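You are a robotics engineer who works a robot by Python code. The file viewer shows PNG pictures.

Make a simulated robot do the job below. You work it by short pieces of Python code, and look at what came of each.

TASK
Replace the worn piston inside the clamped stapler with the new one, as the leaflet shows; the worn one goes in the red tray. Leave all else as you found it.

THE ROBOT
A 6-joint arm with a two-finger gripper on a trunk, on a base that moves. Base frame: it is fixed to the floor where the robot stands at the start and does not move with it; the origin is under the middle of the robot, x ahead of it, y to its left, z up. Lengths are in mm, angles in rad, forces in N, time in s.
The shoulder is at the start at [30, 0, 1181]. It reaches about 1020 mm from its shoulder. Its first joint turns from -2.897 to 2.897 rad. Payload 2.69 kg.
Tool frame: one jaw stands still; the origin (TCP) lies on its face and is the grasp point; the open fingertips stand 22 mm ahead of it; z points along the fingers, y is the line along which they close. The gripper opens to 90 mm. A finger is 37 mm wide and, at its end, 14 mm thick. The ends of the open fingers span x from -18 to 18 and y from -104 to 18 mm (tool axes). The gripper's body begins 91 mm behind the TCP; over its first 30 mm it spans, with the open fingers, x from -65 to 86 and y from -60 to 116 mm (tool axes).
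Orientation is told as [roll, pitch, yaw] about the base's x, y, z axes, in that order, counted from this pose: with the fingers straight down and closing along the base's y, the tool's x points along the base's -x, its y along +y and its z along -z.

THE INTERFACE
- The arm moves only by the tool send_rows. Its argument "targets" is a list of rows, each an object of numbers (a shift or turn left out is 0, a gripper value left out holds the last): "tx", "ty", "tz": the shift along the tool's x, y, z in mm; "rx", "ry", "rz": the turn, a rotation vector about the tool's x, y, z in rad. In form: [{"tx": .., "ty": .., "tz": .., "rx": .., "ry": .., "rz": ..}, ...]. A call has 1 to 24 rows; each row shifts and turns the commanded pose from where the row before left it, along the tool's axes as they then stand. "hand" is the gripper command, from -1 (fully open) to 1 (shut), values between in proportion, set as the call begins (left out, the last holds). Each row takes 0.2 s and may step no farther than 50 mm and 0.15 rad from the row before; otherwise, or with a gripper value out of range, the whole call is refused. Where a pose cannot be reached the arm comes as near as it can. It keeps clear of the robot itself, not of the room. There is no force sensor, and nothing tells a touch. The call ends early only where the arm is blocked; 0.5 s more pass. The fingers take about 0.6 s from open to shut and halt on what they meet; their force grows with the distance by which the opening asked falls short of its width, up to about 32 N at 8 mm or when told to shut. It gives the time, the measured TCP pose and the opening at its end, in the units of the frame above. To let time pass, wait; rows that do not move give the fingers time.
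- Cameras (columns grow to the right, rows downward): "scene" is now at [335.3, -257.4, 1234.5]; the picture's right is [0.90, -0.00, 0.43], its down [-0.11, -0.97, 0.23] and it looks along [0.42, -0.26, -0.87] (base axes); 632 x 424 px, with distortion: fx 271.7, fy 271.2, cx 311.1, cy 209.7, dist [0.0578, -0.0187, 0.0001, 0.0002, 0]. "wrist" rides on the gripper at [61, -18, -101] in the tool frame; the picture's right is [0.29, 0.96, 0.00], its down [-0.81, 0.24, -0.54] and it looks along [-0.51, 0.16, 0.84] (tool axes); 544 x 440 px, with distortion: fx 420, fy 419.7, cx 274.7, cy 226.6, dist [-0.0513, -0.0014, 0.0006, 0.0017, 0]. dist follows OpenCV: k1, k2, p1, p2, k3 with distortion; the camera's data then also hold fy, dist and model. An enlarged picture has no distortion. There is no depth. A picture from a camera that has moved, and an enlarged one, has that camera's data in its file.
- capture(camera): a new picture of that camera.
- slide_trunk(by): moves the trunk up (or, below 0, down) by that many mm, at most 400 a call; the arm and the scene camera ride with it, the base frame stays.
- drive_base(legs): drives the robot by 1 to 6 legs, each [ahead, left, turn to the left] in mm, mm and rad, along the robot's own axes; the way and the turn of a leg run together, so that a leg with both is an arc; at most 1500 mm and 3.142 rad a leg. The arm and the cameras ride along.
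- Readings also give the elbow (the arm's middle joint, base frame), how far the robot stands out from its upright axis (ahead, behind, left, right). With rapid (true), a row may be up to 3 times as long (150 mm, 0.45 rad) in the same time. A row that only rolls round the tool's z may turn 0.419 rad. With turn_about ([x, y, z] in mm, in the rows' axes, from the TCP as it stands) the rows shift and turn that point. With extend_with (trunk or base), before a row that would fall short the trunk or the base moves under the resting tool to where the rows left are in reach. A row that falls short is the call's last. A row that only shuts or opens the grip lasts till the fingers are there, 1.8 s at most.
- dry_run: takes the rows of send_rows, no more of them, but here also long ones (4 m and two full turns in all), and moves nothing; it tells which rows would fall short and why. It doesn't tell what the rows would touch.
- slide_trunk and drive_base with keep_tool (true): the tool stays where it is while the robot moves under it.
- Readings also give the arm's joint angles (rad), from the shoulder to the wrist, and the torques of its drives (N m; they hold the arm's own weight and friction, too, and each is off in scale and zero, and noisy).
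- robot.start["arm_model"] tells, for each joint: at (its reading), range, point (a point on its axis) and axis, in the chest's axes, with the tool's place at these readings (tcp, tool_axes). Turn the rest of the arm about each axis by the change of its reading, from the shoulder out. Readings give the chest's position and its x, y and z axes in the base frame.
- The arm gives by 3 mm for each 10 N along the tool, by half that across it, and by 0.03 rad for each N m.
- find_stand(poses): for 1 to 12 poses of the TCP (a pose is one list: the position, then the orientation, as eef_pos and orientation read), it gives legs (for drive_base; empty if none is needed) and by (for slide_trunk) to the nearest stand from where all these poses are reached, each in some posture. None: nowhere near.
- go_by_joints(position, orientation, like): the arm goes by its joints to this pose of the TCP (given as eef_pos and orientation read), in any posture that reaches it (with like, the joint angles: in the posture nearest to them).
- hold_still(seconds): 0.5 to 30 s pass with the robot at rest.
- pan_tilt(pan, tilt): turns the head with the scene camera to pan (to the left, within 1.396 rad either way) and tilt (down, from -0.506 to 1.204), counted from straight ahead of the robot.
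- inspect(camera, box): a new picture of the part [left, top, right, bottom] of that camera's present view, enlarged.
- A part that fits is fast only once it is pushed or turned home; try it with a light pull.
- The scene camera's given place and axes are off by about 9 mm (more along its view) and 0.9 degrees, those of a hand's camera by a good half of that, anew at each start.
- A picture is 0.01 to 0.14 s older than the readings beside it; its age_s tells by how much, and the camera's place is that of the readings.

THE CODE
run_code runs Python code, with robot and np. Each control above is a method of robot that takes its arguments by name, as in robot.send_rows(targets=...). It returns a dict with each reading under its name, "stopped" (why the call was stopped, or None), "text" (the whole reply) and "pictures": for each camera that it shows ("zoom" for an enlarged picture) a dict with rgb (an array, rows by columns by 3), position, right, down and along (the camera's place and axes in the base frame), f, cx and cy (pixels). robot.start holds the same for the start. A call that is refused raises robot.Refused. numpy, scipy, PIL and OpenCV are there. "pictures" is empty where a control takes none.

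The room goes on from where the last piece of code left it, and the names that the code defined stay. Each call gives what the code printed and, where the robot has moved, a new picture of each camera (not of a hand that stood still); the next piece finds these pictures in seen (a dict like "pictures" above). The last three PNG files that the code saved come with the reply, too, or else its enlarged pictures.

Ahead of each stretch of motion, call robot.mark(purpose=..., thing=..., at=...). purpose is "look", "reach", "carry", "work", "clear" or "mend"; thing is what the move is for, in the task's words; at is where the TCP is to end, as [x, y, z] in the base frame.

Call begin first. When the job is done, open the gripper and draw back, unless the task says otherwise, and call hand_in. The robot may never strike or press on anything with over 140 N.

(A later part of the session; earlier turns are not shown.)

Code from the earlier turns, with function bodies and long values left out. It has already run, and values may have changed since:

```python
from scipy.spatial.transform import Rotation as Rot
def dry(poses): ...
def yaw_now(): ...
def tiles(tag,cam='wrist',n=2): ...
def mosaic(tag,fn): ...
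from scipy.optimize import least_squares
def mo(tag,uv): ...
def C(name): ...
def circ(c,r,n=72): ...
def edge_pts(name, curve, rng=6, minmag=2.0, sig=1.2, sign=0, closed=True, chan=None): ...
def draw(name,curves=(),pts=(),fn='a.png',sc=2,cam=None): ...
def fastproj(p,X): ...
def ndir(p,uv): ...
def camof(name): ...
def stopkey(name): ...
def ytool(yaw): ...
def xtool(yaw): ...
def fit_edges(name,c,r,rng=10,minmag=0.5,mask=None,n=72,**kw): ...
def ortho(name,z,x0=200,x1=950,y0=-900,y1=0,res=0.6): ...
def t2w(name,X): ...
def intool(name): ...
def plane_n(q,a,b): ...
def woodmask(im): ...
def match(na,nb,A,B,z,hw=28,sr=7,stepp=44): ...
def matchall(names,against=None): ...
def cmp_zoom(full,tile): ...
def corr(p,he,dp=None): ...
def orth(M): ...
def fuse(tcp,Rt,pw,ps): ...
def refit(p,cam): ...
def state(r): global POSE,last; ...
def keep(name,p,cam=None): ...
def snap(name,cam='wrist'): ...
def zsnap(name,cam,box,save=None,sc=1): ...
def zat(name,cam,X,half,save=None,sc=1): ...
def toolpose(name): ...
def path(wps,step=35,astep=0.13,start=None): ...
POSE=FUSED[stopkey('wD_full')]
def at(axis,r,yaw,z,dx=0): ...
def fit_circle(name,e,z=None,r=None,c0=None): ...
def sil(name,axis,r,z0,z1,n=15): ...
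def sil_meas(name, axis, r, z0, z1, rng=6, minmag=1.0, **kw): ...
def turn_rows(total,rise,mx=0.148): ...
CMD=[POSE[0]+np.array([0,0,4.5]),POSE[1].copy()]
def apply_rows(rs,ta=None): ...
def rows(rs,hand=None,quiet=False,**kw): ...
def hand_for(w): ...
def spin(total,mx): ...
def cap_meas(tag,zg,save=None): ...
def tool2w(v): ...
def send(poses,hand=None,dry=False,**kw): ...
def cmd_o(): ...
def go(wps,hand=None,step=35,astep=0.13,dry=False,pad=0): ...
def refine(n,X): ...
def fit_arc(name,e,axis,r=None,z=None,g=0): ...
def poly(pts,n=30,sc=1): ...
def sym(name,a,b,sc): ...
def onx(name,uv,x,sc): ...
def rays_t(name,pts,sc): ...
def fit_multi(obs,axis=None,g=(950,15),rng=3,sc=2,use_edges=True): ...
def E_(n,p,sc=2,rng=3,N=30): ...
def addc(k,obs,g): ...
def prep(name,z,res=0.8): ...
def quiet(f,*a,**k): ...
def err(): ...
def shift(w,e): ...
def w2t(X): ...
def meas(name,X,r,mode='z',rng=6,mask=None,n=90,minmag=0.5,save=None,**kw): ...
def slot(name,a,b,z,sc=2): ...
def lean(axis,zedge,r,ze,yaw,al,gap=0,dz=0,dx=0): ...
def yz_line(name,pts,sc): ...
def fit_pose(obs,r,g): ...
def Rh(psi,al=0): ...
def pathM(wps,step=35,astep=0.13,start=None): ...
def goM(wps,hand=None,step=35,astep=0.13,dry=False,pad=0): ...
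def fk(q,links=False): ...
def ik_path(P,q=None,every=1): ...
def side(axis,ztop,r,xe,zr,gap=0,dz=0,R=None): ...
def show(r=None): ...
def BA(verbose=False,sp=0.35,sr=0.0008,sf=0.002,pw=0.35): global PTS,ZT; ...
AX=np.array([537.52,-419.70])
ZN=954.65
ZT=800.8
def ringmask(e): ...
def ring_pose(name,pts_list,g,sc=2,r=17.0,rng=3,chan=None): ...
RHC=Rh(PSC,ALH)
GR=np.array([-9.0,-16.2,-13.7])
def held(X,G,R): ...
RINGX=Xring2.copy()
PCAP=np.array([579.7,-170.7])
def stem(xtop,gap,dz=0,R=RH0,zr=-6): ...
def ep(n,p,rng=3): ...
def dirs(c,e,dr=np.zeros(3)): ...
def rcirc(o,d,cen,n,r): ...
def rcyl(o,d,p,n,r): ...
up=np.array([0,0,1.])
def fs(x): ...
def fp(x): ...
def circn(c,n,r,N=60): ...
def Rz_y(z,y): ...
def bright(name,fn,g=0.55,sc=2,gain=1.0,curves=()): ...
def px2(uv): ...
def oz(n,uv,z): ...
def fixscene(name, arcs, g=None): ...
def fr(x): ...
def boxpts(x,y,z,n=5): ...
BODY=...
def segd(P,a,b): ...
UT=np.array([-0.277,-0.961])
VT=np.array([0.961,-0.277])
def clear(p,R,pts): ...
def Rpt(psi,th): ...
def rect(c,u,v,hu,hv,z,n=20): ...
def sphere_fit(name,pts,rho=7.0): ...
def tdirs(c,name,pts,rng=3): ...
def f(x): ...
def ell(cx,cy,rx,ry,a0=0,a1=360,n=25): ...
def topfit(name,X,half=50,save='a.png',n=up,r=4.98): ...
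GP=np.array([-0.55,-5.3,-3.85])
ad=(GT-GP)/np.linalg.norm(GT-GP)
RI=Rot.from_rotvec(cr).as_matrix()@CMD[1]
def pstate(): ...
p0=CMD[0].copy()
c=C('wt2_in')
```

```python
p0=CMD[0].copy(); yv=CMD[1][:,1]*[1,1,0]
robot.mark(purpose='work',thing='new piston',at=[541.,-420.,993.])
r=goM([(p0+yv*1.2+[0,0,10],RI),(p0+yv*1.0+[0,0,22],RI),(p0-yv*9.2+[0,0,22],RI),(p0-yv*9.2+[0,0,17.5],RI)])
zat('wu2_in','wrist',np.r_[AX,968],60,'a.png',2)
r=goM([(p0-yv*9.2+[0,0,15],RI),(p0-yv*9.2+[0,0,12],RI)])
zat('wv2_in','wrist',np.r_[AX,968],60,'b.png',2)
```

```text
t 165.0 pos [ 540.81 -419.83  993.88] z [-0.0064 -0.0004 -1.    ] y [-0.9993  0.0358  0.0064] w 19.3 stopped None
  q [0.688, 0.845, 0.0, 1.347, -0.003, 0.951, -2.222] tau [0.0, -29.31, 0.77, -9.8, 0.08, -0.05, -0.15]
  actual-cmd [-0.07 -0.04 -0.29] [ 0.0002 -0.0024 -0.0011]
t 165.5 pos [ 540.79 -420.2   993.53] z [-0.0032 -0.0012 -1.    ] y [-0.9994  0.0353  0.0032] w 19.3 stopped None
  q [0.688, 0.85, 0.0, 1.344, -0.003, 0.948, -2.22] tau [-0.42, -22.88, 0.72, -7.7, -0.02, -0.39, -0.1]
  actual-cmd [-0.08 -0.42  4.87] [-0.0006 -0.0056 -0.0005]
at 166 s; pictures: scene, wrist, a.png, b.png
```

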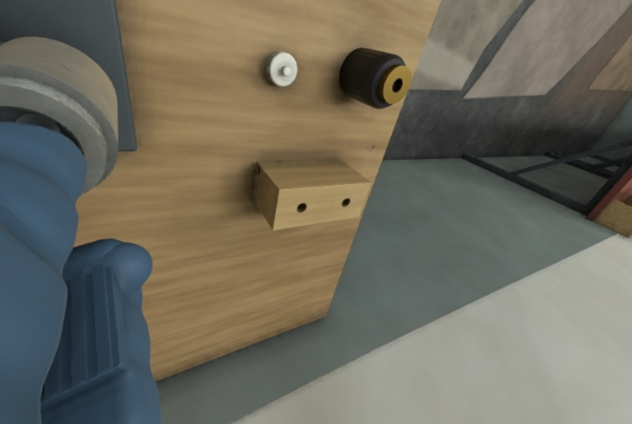

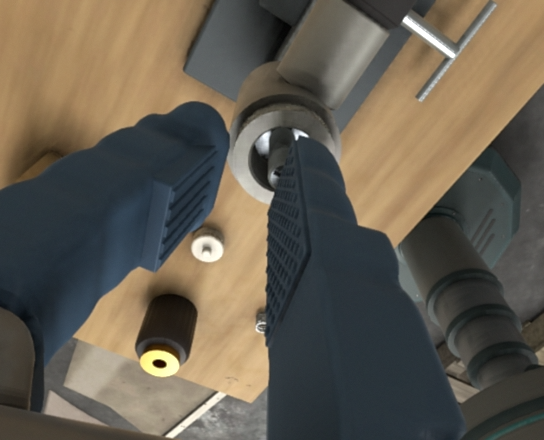

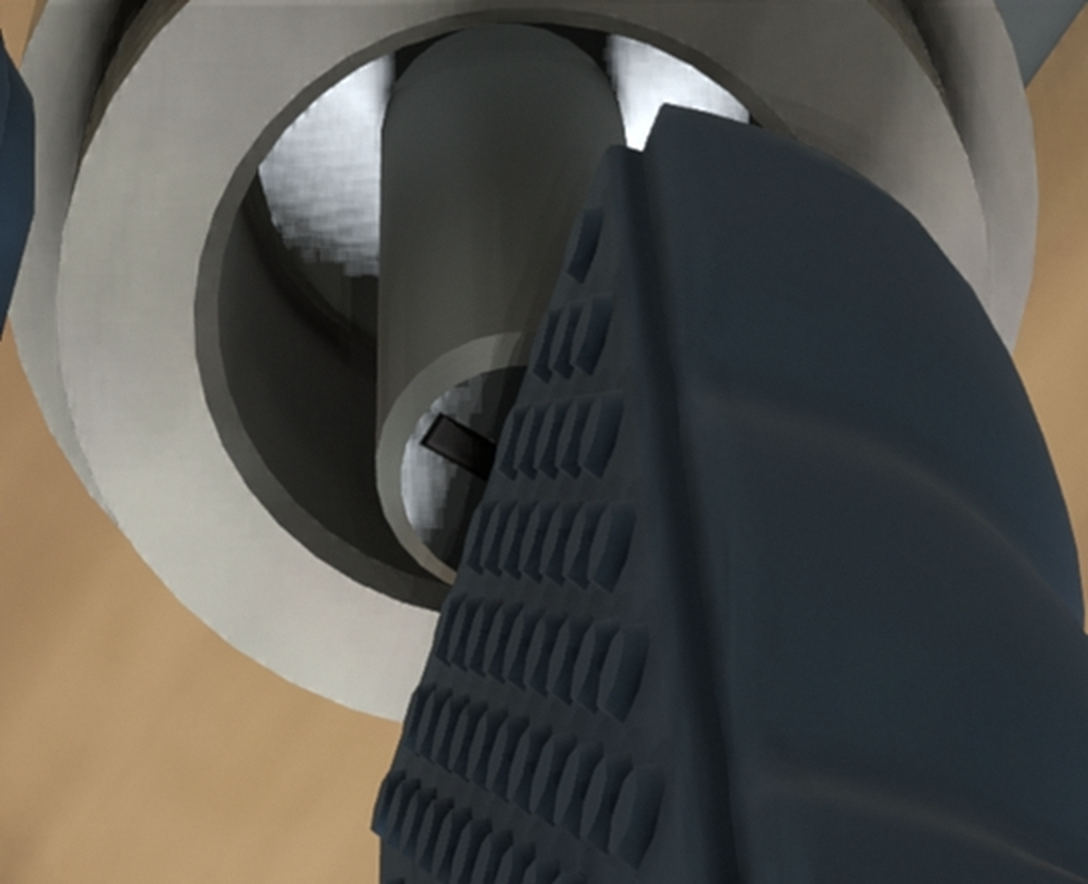

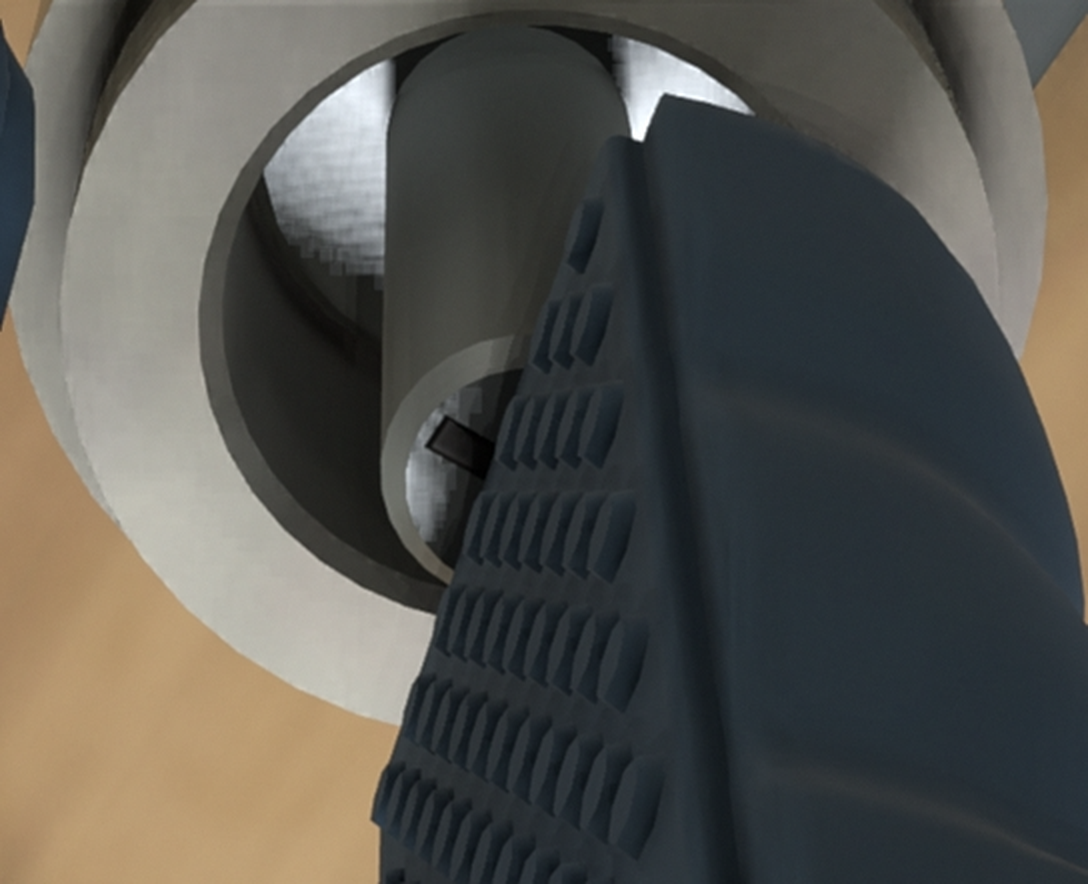

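```python
for n in ['ws_in','wt_in','wu_in','wv_in','wx_in','wy_in','wz_in']:
    t,R=toolpose(n); print(n,t.round(2),'x',R[:,0].round(3),'y',R[:,1].round(3),'z',R[:,2].round(3),'ring',(R.T@(np.array(RINGX)-t)).round(1),'stapler ring',(R.T@(np.r_[AX,962.65]-t)).round(1))
print(RINGX,PCAP,GR,RHC.round(3))
bright('wu_in','a.png',g=.8); bright('sy_in','b.png',g=.7); bright('wy_in','c.png',g=.8)
```

```text
ws_in [ 517.02 -422.28  983.71] x [0.048 0.    0.999] y [-0.998  0.036  0.048] z [-0.036 -0.999  0.002] ring [-118.4  -58.7 -254.2] stapler ring [-20.1 -21.4  -3.3]
wt_in [ 518.84 -432.38  973.41] x [ 0.047 -0.001  0.999] y [-0.998  0.038  0.047] z [-0.038 -0.999  0.001] ring [-108.6  -55.5 -264.2] stapler ring [ -9.9 -18.7 -13.4]
wu_in [ 520.27 -432.27  971.96] x [ 0.038 -0.003  0.999] y [-0.999  0.037  0.039] z [-0.037 -0.999 -0.001] ring [-108.2  -53.2 -263.8] stapler ring [ -8.7 -17.1 -13.2]
wv_in [ 520.31 -432.83 1004.18] x [0.043 0.002 0.999] y [-0.998  0.036  0.043] z [-0.036 -0.999  0.004] ring [-138.7  -55.1 -265. ] stapler ring [-40.7 -18.5 -13.9]
wx_in [ 555.33 -169.22  883.86] x [ 0.041 -0.018  0.999] y [-0.846  0.532  0.045] z [-0.532 -0.847  0.007] ring [-20.6 -21.6 -11.8] stapler ring [  82.5 -114.7  222.1]
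wy_in [ 553.57 -166.34  873.22] x [ 0.042 -0.018  0.999] y [-0.845  0.532  0.045] z [-0.533 -0.846  0.007] ring [ -9.9 -24.2 -10.3] stapler ring [  93.2 -117.3  223.6]
wz_in [ 550.96 -164.73  899.2 ] x [ 0.036 -0.022  0.999] y [-0.846  0.531  0.042] z [-0.531 -0.847  0.001] ring [-35.8 -28.3 -10.2] stapler ring [  68.4 -121.3  223.2]
[ 579.0645 -170.3645  862.1909] [ 579.7 -170.7] [ -9.  -16.2 -13.7] [[ 0.038 -0.847 -0.53 ]
 [-0.024  0.529 -0.848]
 [ 0.999  0.045  0.   ]]
at 166 s; pictures: a.png, b.png, c.png
```

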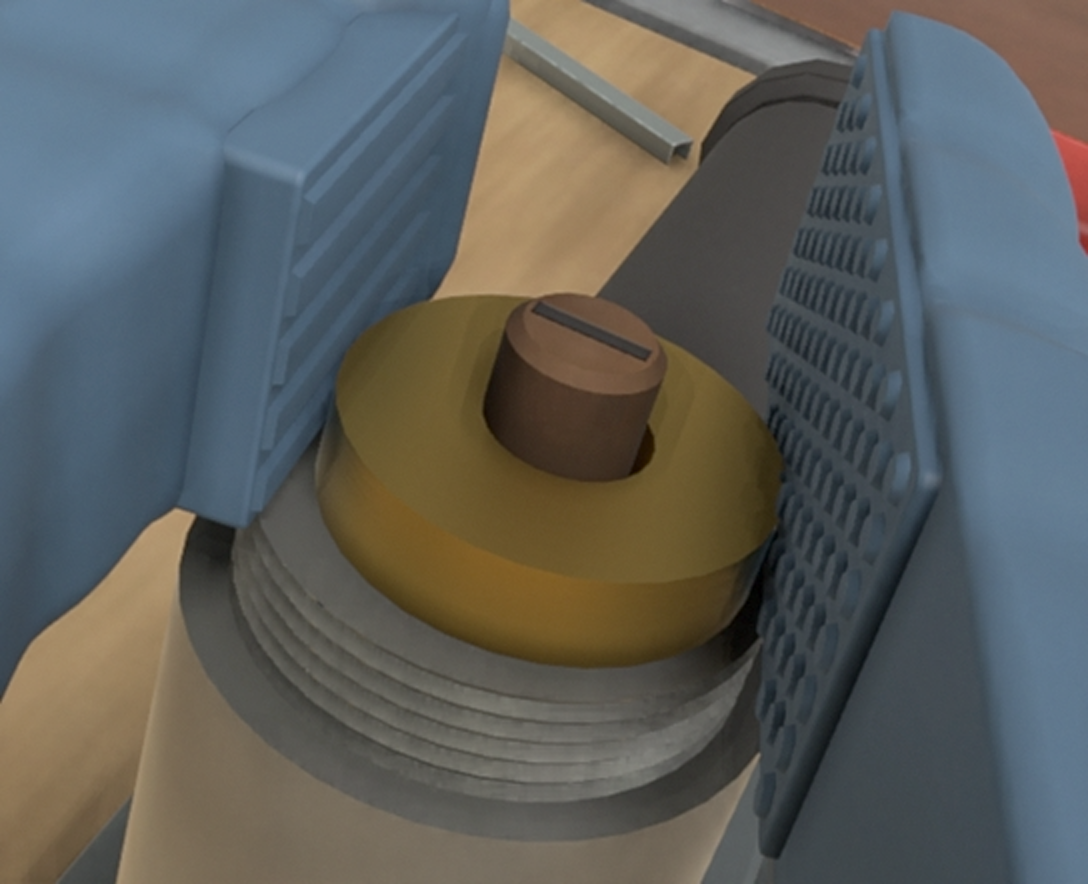

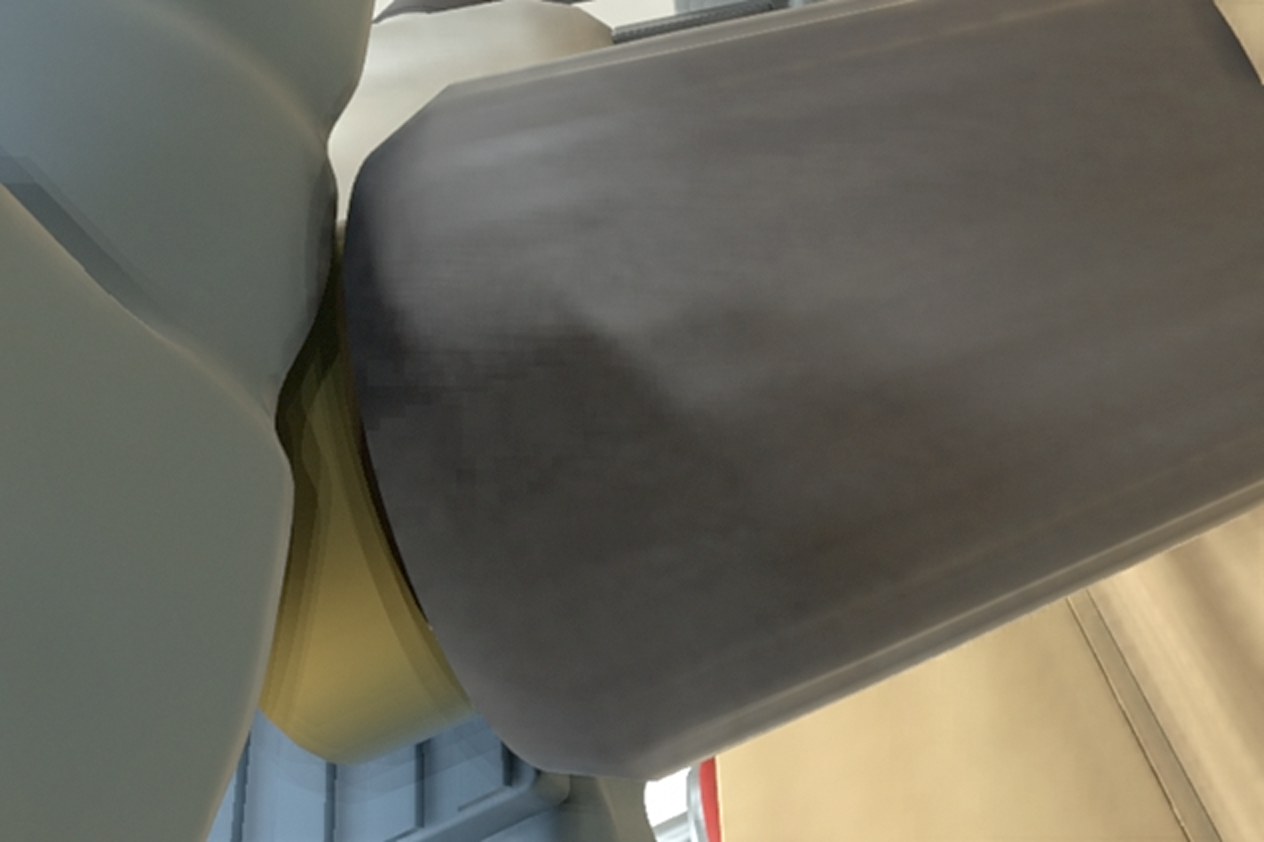

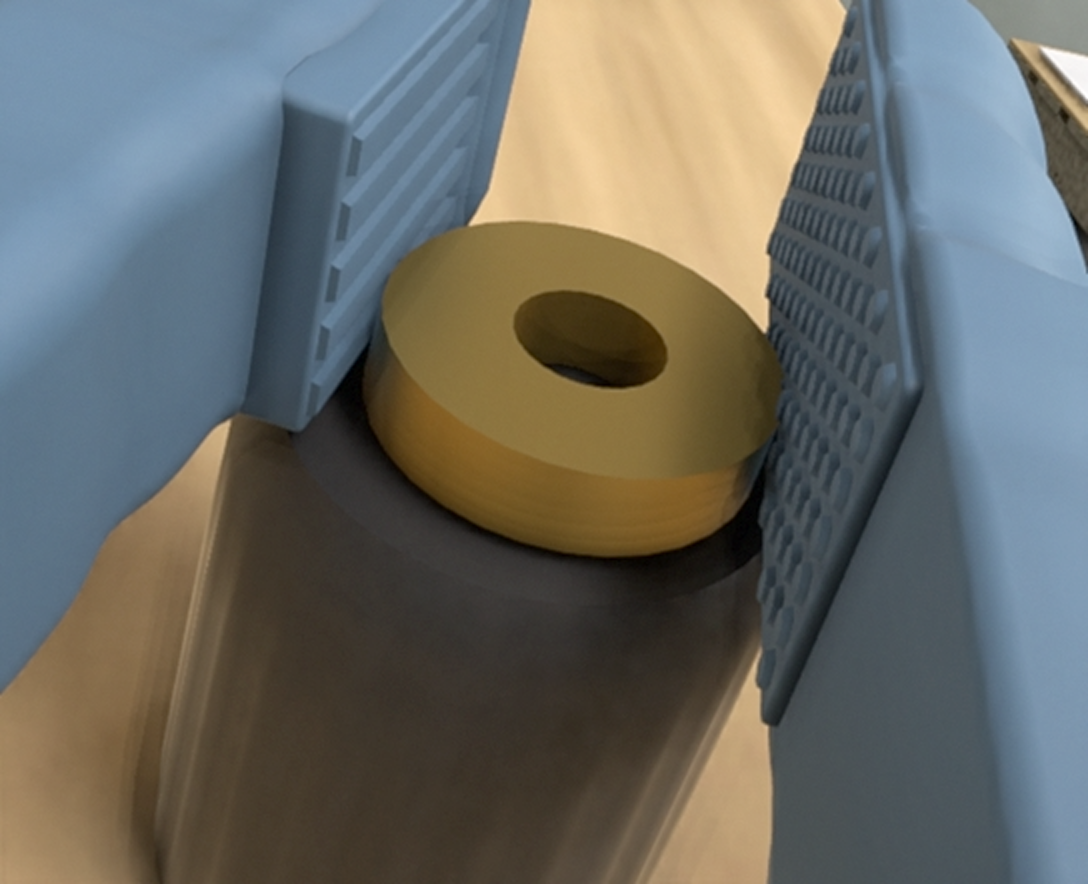

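```python
def oz1(n,uv,z):
    c=C(n); d=dirs(c,np.array([uv],float))[0]; return (c['position']+d*(z-c['position'][2])/d[2]).round(1)
E1=oz1('wp2_full',(252,342),ZT); E2=oz1('wp2_full',(135,299),ZT); E3=oz1('wm2_full',(123,260),ZT); E4=oz1('wg2_full',(242,434),ZT); E5=oz1('wg2_full',(40,354),ZT)
for E in (E1,E2,E3,E4,E5): print(E,(E[:2]-[237,-851])@VT,(E[:2]-[237,-851])@-UT)
print(RINGX,(np.array(RINGX[:2])-[237,-851])@VT,(np.array(RINGX[:2])-[237,-851])@-UT)
```

```text
[466.  -55.5 800.8] -0.2845000000000307 827.9085
[626.7 -92.5 800.8] 164.3972 836.8654
[ 749.4 -128.8  800.8] 292.3669999999999 835.969
[464.7 -47.1 800.8] -3.8606000000000296 835.6207999999999
[ 693.6 -112.8  800.8] 234.31119999999996 835.8884
[ 579.0645 -170.3645  862.1909] 140.18797916826287 748.8425983542477
at 166 s; pictures: none, as the robot has not moved
```

```python
def Rl(psi,th=0.025,al=0.01): return Rpt(psi,th)@Rot.from_rotvec([0,0,-al]).as_matrix()
RLC=Rl(np.radians(-124)); RLS=Rl(np.radians(-92)); print(RLC.round(3))
RX=np.array(RINGX,float)
preR=held(RX+[0,0,14],[-9.8,-20,-12.5],RLC); print(preR[0])
def clear2(p,R,pts):
    P=p+pts@R.T; o=clear(p,R,pts)
    on=((P[:,:2]-[237,-851])@VT>-3)&((P[:,:2]-[237,-851])@-UT<839); o['table']=int((P[on,2]-ZT).min()) if on.any() else 999
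    def cyl(c,r,zt): return int(np.hypot(np.maximum(np.linalg.norm(P[:,:2]-c,axis=1)-r,0),np.maximum(P[:,2]-zt,0)).min())
    o['cap']=cyl(RX[:2],25,864); o['spr']=cyl(np.array([490.5,-189.75]),7,817); o['stem']=cyl(AX,6,972)
    o['block']=int(np.hypot(np.maximum(segd(P*[1,1,0],[678,-294,0],[699,-222,0])-28,0),np.maximum(P[:,2]-868,0)).min()); del o['rim'],o['T'],o['neck']
    return o
def slerp(A,B,t): return Rot.from_rotvec(Rot.from_matrix(B@A.T).as_rotvec()*t).as_matrix()@A
p0=CMD[0].copy()
W=[(p0+[0,0,22],RI),(p0+[0,30,45],slerp(RI,RLC,.1)),((553,-230,975),slerp(RI,RLC,.72)),(preR[0]+[0,0,38],RLC),preR]
P=pathM(W)
for p,R in P: print(p.round(0),clear2(p,R,BODY))
ik_path(P,every=3); print(goM(W,dry=True)['text'])
```

```text
[[-0.006 -0.829 -0.559]
 [-0.026  0.559 -0.829]
 [ 1.     0.01  -0.025]]
[ 555.4383 -169.803   885.8748]
[ 541. -420. 1011.] {'handle': 47, 'table': 187, 'cap': 242, 'spr': 269, 'stem': 16, 'block': 168}
[ 541. -405. 1022.] {'handle': 60, 'table': 196, 'cap': 236, 'spr': 266, 'stem': 28, 'block': 169}
[ 541. -390. 1034.] {'handle': 74, 'table': 206, 'cap': 232, 'spr': 264, 'stem': 42, 'block': 171}
[ 542. -370. 1026.] {'handle': 72, 'table': 196, 'cap': 213, 'spr': 246, 'stem': 43, 'block': 158}
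[ 544. -350. 1019.] {'handle': 74, 'table': 187, 'cap': 192, 'spr': 229, 'stem': 50, 'block': 145}
[ 545. -330. 1012.] {'handle': 79, 'table': 178, 'cap': 167, 'spr': 212, 'stem': 63, 'block': 134}
[ 547. -310. 1004.] {'handle': 88, 'table': 170, 'cap': 144, 'spr': 196, 'stem': 78, 'block': 125}
[ 548. -290.  997.] {'handle': 98, 'table': 163, 'cap': 123, 'spr': 180, 'stem': 94, 'block': 117}
[ 550. -270.  990.] {'handle': 110, 'table': 156, 'cap': 102, 'spr': 164, 'stem': 111, 'block': 112}
[ 551. -250.  982.] {'handle': 124, 'table': 145, 'cap': 82, 'spr': 152, 'stem': 128, 'block': 108}
[ 553. -230.  975.] {'handle': 140, 'table': 125, 'cap': 63, 'spr': 143, 'stem': 146, 'block': 97}
[ 554. -215.  962.] {'handle': 150, 'table': 101, 'cap': 44, 'spr': 129, 'stem': 160, 'block': 83}
[ 554. -200.  949.] {'handle': 162, 'table': 78, 'cap': 33, 'spr': 116, 'stem': 175, 'block': 74}
[ 555. -185.  937.] {'handle': 175, 'table': 56, 'cap': 35, 'spr': 104, 'stem': 190, 'block': 72}
[ 555. -170.  924.] {'handle': 188, 'table': 34, 'cap': 41, 'spr': 94, 'stem': 206, 'block': 71}
[ 555. -170.  905.] {'handle': 188, 'table': 15, 'cap': 22, 'spr': 77, 'stem': 206, 'block': 63}
[ 555. -170.  886.] {'handle': 188, 'table': -3, 'cap': 3, 'spr': 60, 'stem': 206, 'block': 60}
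0 [ 541. -420. 1011.] [ 0.69  0.84  1.32 -0.01  0.99 -2.22] res 0.0 wrist [ 543. -420. 1249.]
3 [ 542. -370. 1026.] [ 0.52  0.73  1.51 -0.36  0.89 -1.75] res 0.0 wrist [ 567. -309. 1255.]
6 [ 547. -310. 1004.] [ 0.3   0.79  1.6  -0.78  1.01 -1.14] res 0.0 wrist [ 605. -180. 1195.]
9 [ 551. -250.  982.] [ 0.12  0.96  1.52 -0.95  1.32 -0.77] res 0.0 wrist [ 643.  -72. 1111.]
12 [ 554. -200.  949.] [ 0.    1.21  1.32 -0.99  1.67 -0.59] res 0.0 wrist [ 673.   -1. 1005.]
15 [ 555. -170.  905.] [-0.04  1.45  1.07 -1.02  1.9  -0.53] res 0.0 wrist [688.  27. 911.]
16 [ 555. -170.  886.] [-0.04  1.49  1.03 -1.02  1.9  -0.53] res 0.0 wrist [688.  27. 892.]
17 every row is in reach
every row is in reach
at 166 s; pictures: scene, wrist
```

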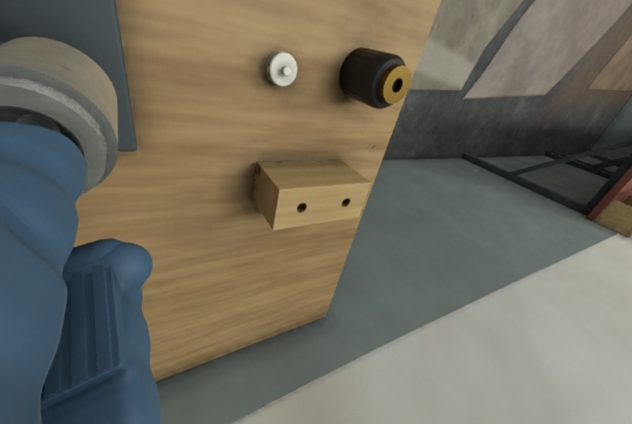

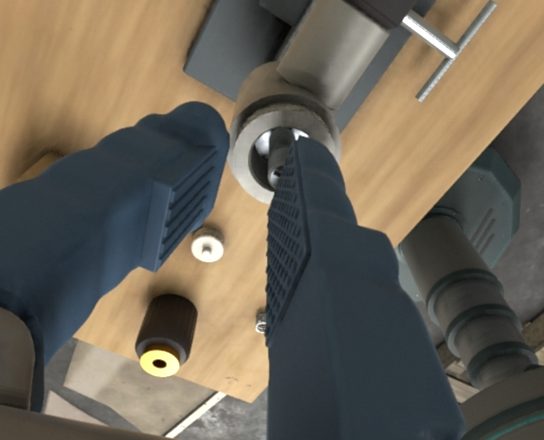

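```python
robot.mark(purpose='reach',thing='brass ring',at=list(map(float,held(RX,[-9.8,-17,-13],RLC)[0])))
r=rows([dict(tz=-12)])
r=goM(W,hand=hand_for(40))
snap('ww2_full','wrist'); snap('sw2_full','scene')
zat('ww2_in','wrist',RX,90)
c=C('ww2_in'); draw('ww2_in',[fastproj(c,circn(RX,up,17)),fastproj(c,circn(RX,up,6.5)),fastproj(c,circn(RX-[0,0,8],up,21.87))],fn='a.png')
```

```text
t 166.2 pos [ 540.07 -420.34 1000.22] z [-0.0047 -0.0006 -1.    ] y [-0.9994  0.0354  0.0047] w 19.3 stopped None
  q [0.689, 0.838, 0.0, 1.344, -0.003, 0.962, -2.222] tau [-0.55, -28.99, 0.7, -9.97, 0.1, -0.04, -0.1]
  actual-cmd [-0.91 -0.56 -0.44] [-0.     -0.0041 -0.0006]
t 170.5 pos [ 556.55 -170.06  886.95] z [-0.5606 -0.8277 -0.0261] y [-0.828   0.5606  0.0079] w 40.4 stopped None
  q [-0.042, 1.478, 0.0, 1.047, -1.014, 1.897, -0.517] tau [0.11, -30.53, 0.66, -7.06, -0.84, 1.61, -0.17]
  actual-cmd [ 1.11 -0.26  1.08] [-0.0003 -0.0024 -0.002 ]
at 171 s; pictures: scene, wrist, a.png
```

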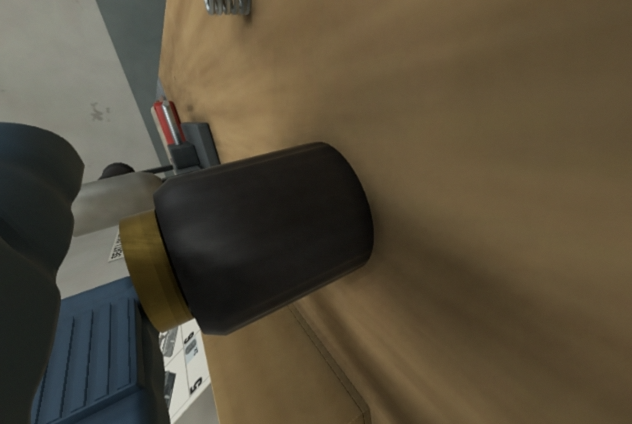

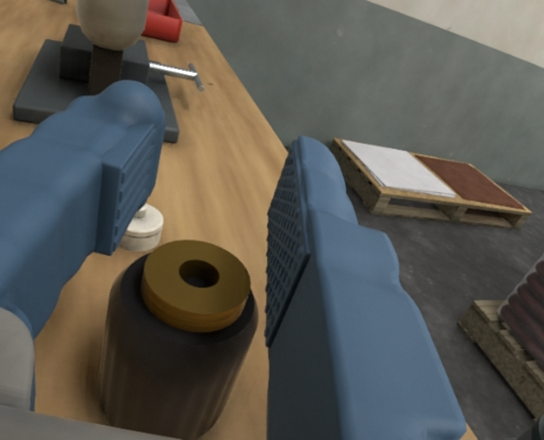

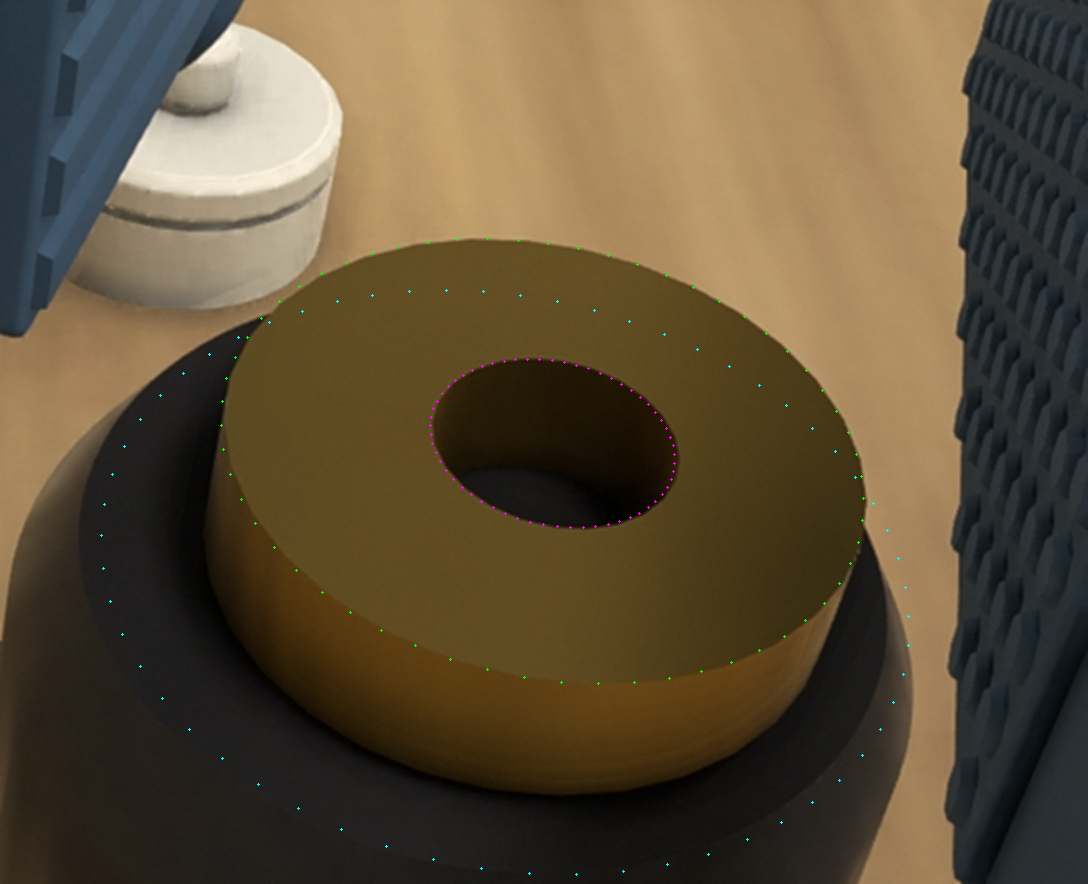

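```python
def ringfit(name,X,n=up,half=90,rng=8,save=None,r=17.0):
    zat(name,'wrist',X,half); c=C(name); o=c['position']; t,R=toolpose(name); x=np.r_[X,n[0]/n[2],n[1]/n[2]]
    def N(x): v=np.r_[x[3:5],1]; return v/np.linalg.norm(v)
    for k,rg in enumerate((rng,3)):
        e1=edge_pts(name,fastproj(c,circn(x[:3],N(x),r,120)),rng=rg,closed=True,minmag=.8); e2=edge_pts(name,fastproj(c,circn(x[:3],N(x),6.5,50)),rng=rg,closed=True,minmag=.8)
        d1=dirs(c,e1); d2=dirs(c,e2)
        s=least_squares(lambda x:np.r_[rcirc(o,d1,x[:3],N(x),r),rcirc(o,d2,x[:3],N(x),6.55)],x,loss='cauchy',f_scale=.15 if k==0 else .05); x=s.x
    print(name,'ring',x[:3].round(2),'n',N(x).round(3),'tool',(R.T@(x[:3]-t)).round(2),(R.T@N(x)).round(3),'med',np.median(np.abs(s.fun)).round(3))
    if save: draw(name,[fastproj(c,circn(x[:3],N(x),r)),fastproj(c,circn(x[:3],N(x),6.55))],fn=save)
    return x[:3],N(x)
RX2,n_=ringfit('ww2_r',RX)
g=held(RX2,[-10.2,-18.0,-13],RLC); e=err()
r=goM([(g[0]-e+[0,0,7]+RLC[:,1]*0.8,RLC),(g[0]-e,RLC)])
RX3,n_=ringfit('wx2_r',RX2,save='a.png')
zat('sx2_in','scene',RX2+[0,0,-6],110,'b.png',2)
```

```text
ww2_r ring [ 578.8  -170.48  862.01] n [-0.002  0.     1.   ] tool [-25.1  -18.85 -11.48] [ 1.     0.01  -0.025] med 0.018
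t 171.3 pos [ 555.43 -171.95  872.21] z [-0.5603 -0.8279 -0.0244] y [-0.8282  0.5603  0.0082] w 40.4 stopped None
  q [-0.038, 1.517, 0.0, 1.011, -1.016, 1.895, -0.517] tau [0.22, -30.91, 0.62, -6.69, -0.83, 1.41, -0.13]
  actual-cmd [-0.01 -0.75  1.23] [-0.0015 -0.0012 -0.0016]
wx2_r ring [ 578.15 -170.55  862.88] n [-0.002  0.001  1.   ] tool [ -9.53 -18.11 -13.66] [ 1.     0.011 -0.024] med 0.018
at 171 s; pictures: scene, wrist, a.png, b.png
```

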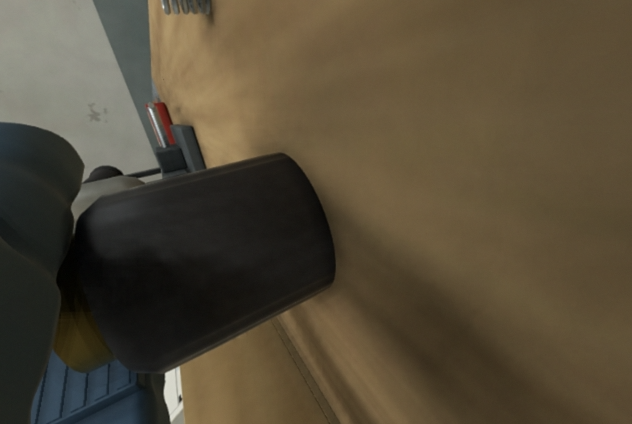

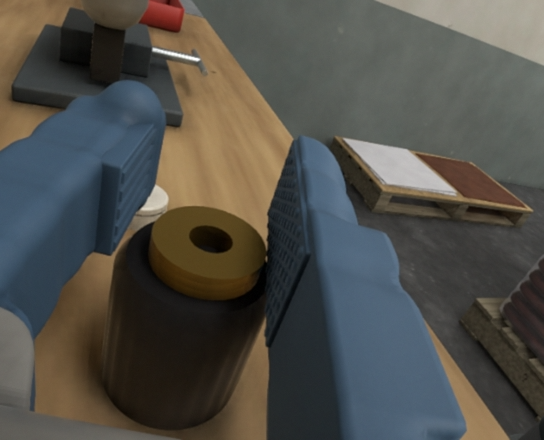

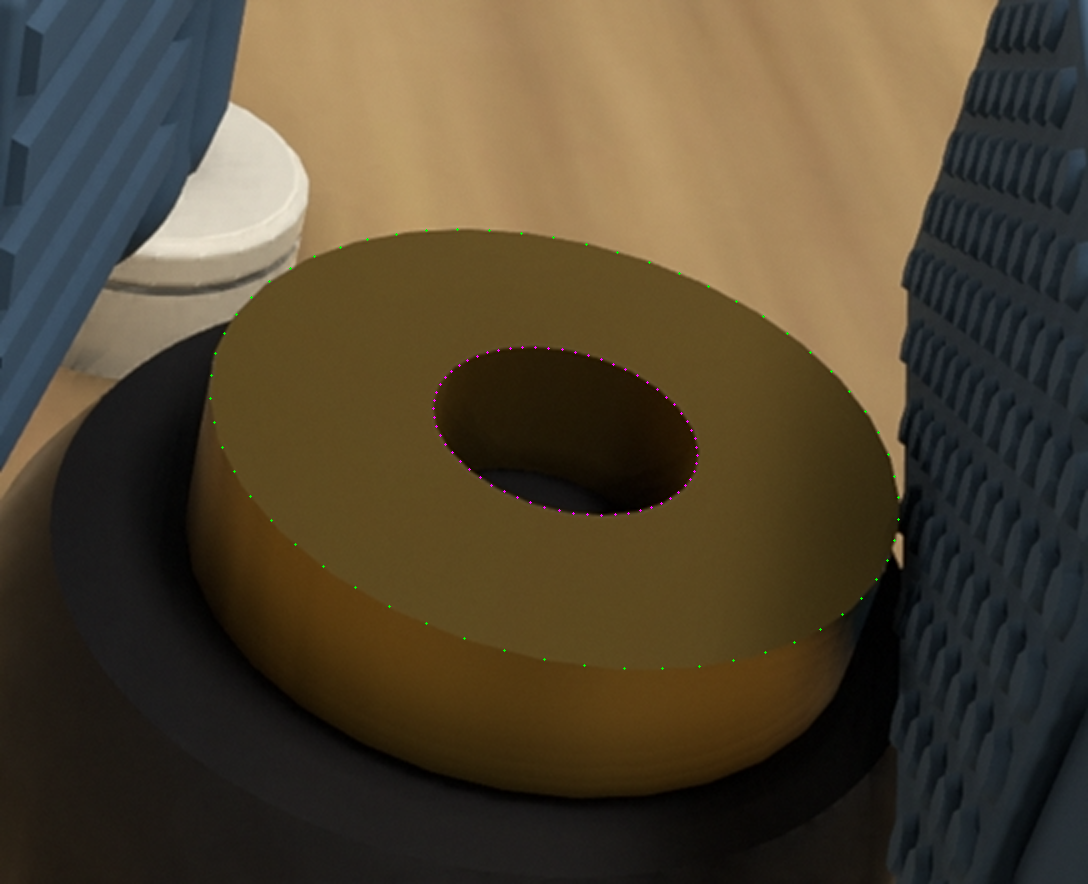

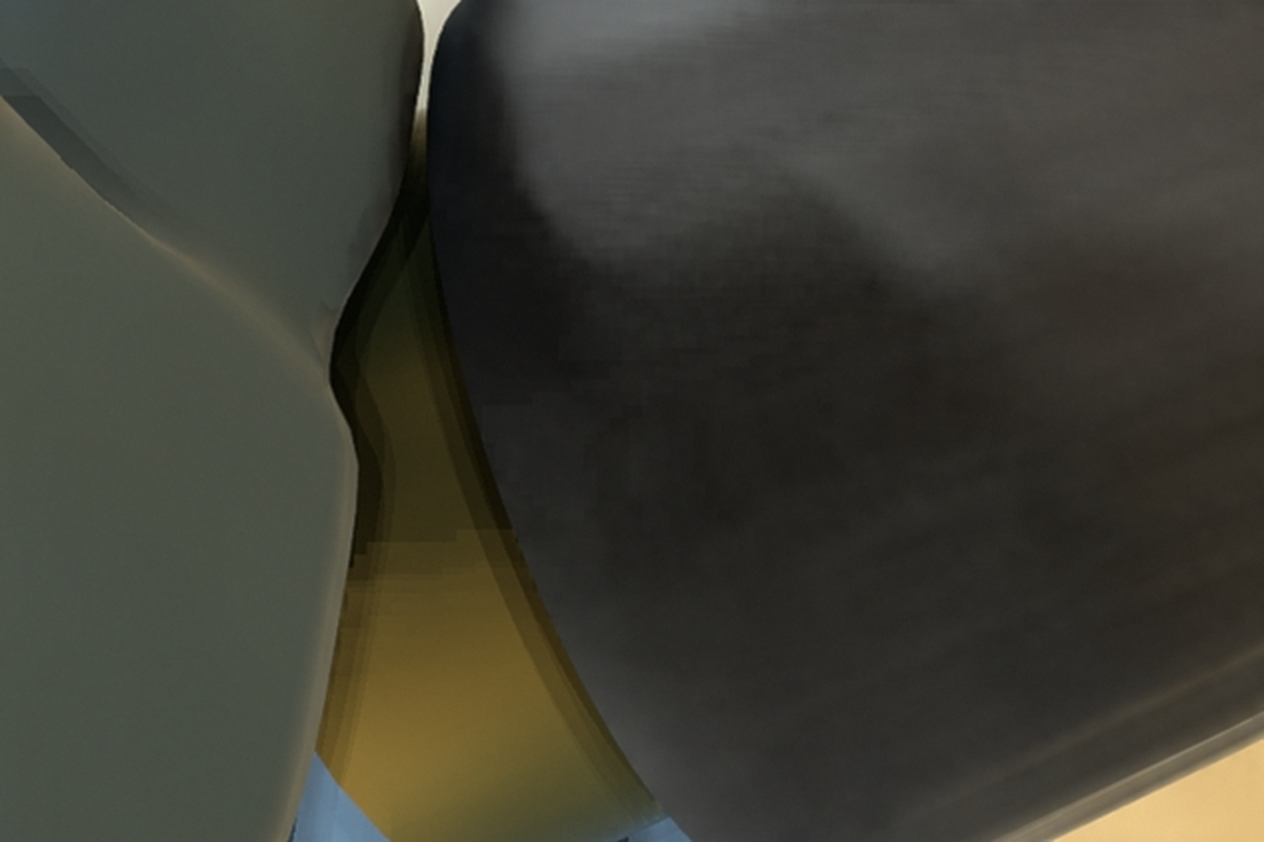

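```python
r=rows([dict(ty=-0.5),{}],hand=hand_for(25.3))
RX4,n_=ringfit('wy2_r',RX3+POSE[1][:,1]*1.3,save='a.png')
snap('sy2_full','scene')
```

```text
t 172.0 pos [ 555.52 -171.73  872.05] z [-0.562  -0.8268 -0.0242] y [-0.8271  0.5619  0.0088] w 28.6 stopped None
  q [-0.038, 1.518, 0.0, 1.005, -1.016, 1.897, -0.52] tau [0.67, -29.61, 0.55, -6.81, -0.65, 1.25, -0.15]
  actual-cmd [-0.33 -0.25  1.07] [-0.0013 -0.0005 -0.0036]
wy2_r ring [ 577.28 -168.94  862.98] n [-0.006  0.004  1.   ] tool [ -9.28 -16.51 -14.31] [ 1.     0.016 -0.025] med 0.021
at 172 s; pictures: scene, wrist, a.png
```

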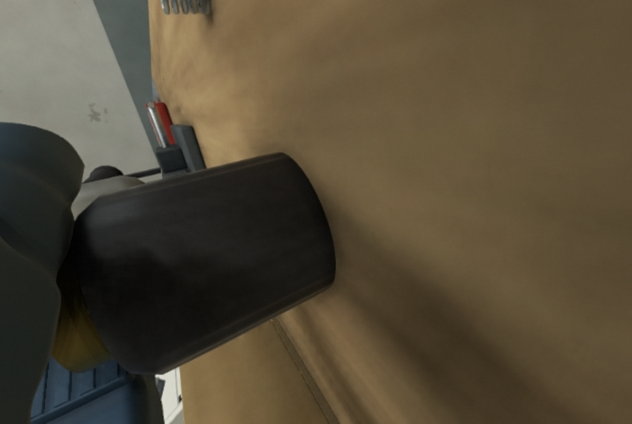

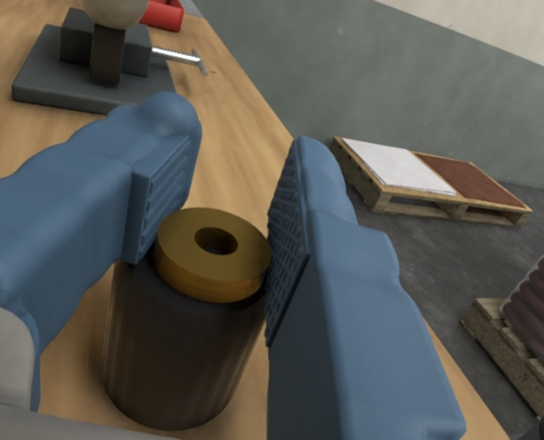

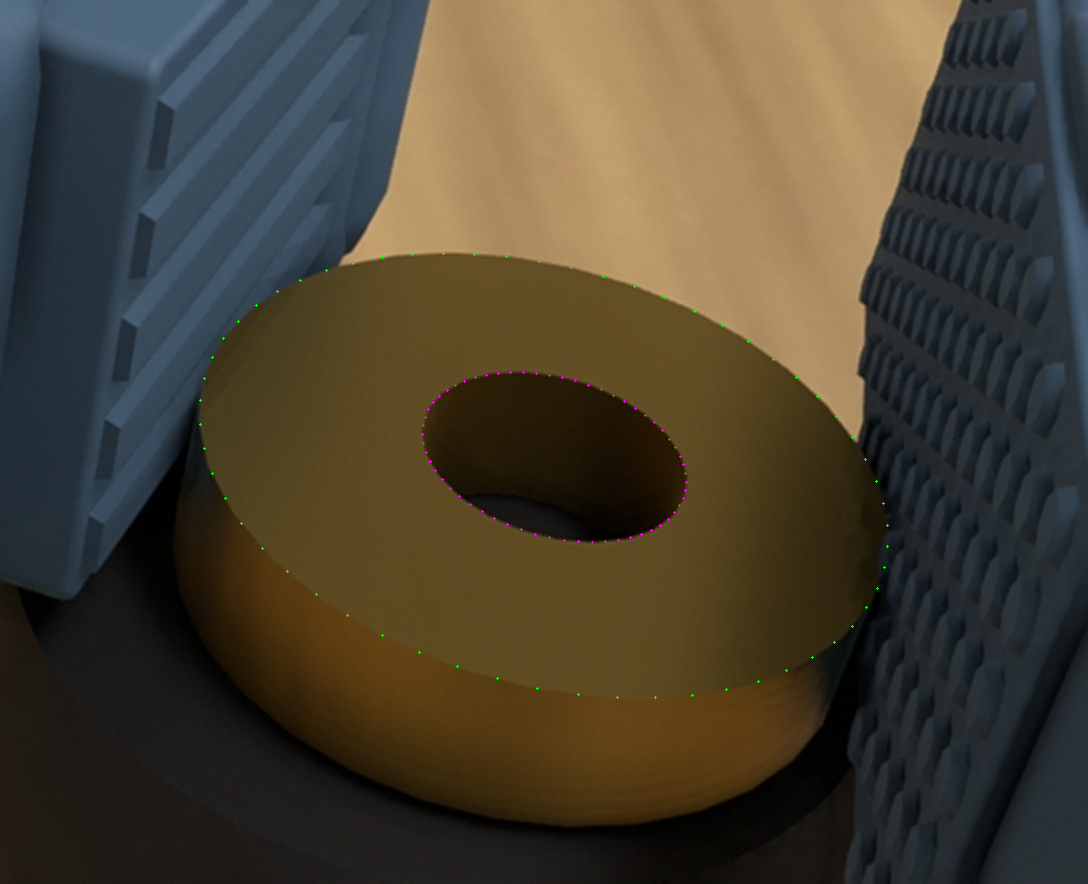

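```python
GR=np.array([-9.28,-16.51,-14.31]); nR=np.array([1,0.016,-0.025])
robot.mark(purpose='carry',thing='brass ring',at=list(map(float,held(np.r_[AX,962.65],GR,RLS)[0])))
p0=CMD[0].copy()
r=goM([(p0+[0,0,6],RLC),(p0+[0,0,20],RLC)])
RX5,n_=ringfit('wz2_r',POSE[0]+POSE[1]@GR,POSE[1]@nR)
```

```text
t 172.8 pos [ 555.55 -172.88  892.26] z [-0.5605 -0.8278 -0.0242] y [-0.8282  0.5604  0.0085] w 28.6 stopped None
  q [-0.037, 1.466, 0.0, 1.063, -1.016, 1.895, -0.518] tau [-0.2, -30.38, 0.74, -7.05, -0.89, 1.67, -0.15]
  actual-cmd [-0.3  -1.4   1.28] [-0.0015 -0.0008 -0.0018]
wz2_r ring [ 577.38 -169.95  883.28] n [-0.007  0.003  1.   ] tool [ -9.19 -16.51 -14.44] [ 1.     0.016 -0.023] med 0.03
at 173 s; pictures: scene, wrist, 806_zoom.png
```

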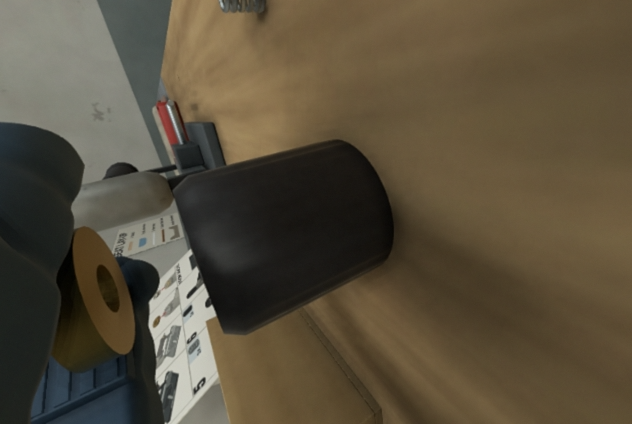

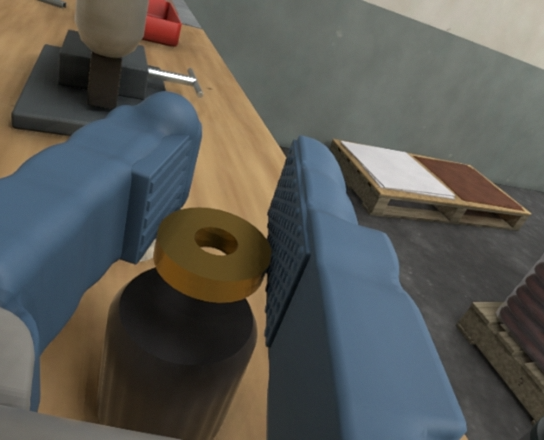

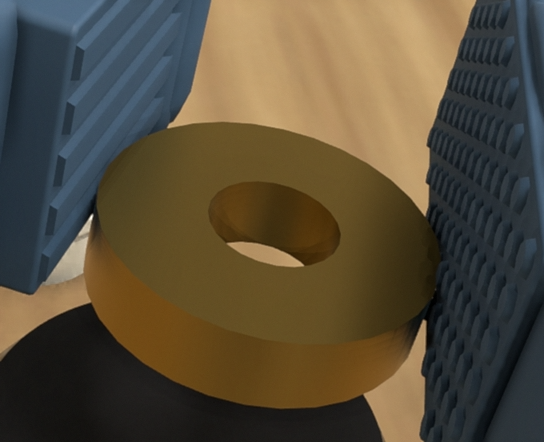

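```python
GR=np.array([-9.19,-16.51,-14.44]); nR=np.array([1,0.016,-0.023]); nR/=np.linalg.norm(nR)
RLS=Rl(np.radians(-92),0.023,0.015); print(RLS@nR)
tg=held(np.r_[AX,988],GR,RLS); p0=CMD[0].copy()
W=[(p0+[0,0,50],RLC,30),((548,-215,1000),slerp(RLC,RLS,.25)),(tg[0]+[4,40,14],RLS),(tg[0]+[0,8,8],RLS),tg]
cl=[clear2(p,R,BODY) for p,R in pathM(W)]; print({k:min(a[k] for a in cl) for k in cl[0]})
r=goM(W)
RX6,n_=ringfit('wa3_r',POSE[0]+POSE[1]@GR,POSE[1]@nR)
snap('wa3_full','wrist'); snap('sa3_full','scene')
zat('wa3_in','wrist',np.r_[AX,968],100); c=C('wa3_in')
draw('wa3_in',[fastproj(c,circn(np.r_[AX,971.3],up,5)),fastproj(c,circn(np.r_[AX,ZN],up,20.5)),fastproj(c,circn(np.r_[AX,944.8],up,24))],fn='a.png')
zat('sa3_in','scene',np.r_[AX,970],110,'b.png',2)
```

```text
[-0.001  0.     1.   ]
{'handle': 37, 'table': 27, 'cap': 28, 'spr': 87, 'stem': 7, 'block': 66}
t 176.5 pos [ 520.59 -434.22  996.68] z [-0.0369 -0.9991 -0.0227] y [-0.9992  0.0366  0.0161] w 28.6 stopped None
  q [0.375, 1.059, 0.0, 1.751, -1.885, 1.442, -0.328] tau [-0.19, -28.37, 0.73, -5.96, -0.47, 1.77, -0.12]
  actual-cmd [-0.06 -0.44 -0.42] [-0.0003  0.0011 -0.002 ]
wa3_r ring [ 537.46 -420.3   987.54] n [0.001 0.002 1.   ] tool [ -9.2  -16.5  -14.32] [ 1.     0.015 -0.025] med 0.024
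at 176 s; pictures: scene, wrist, a.png, b.png
```

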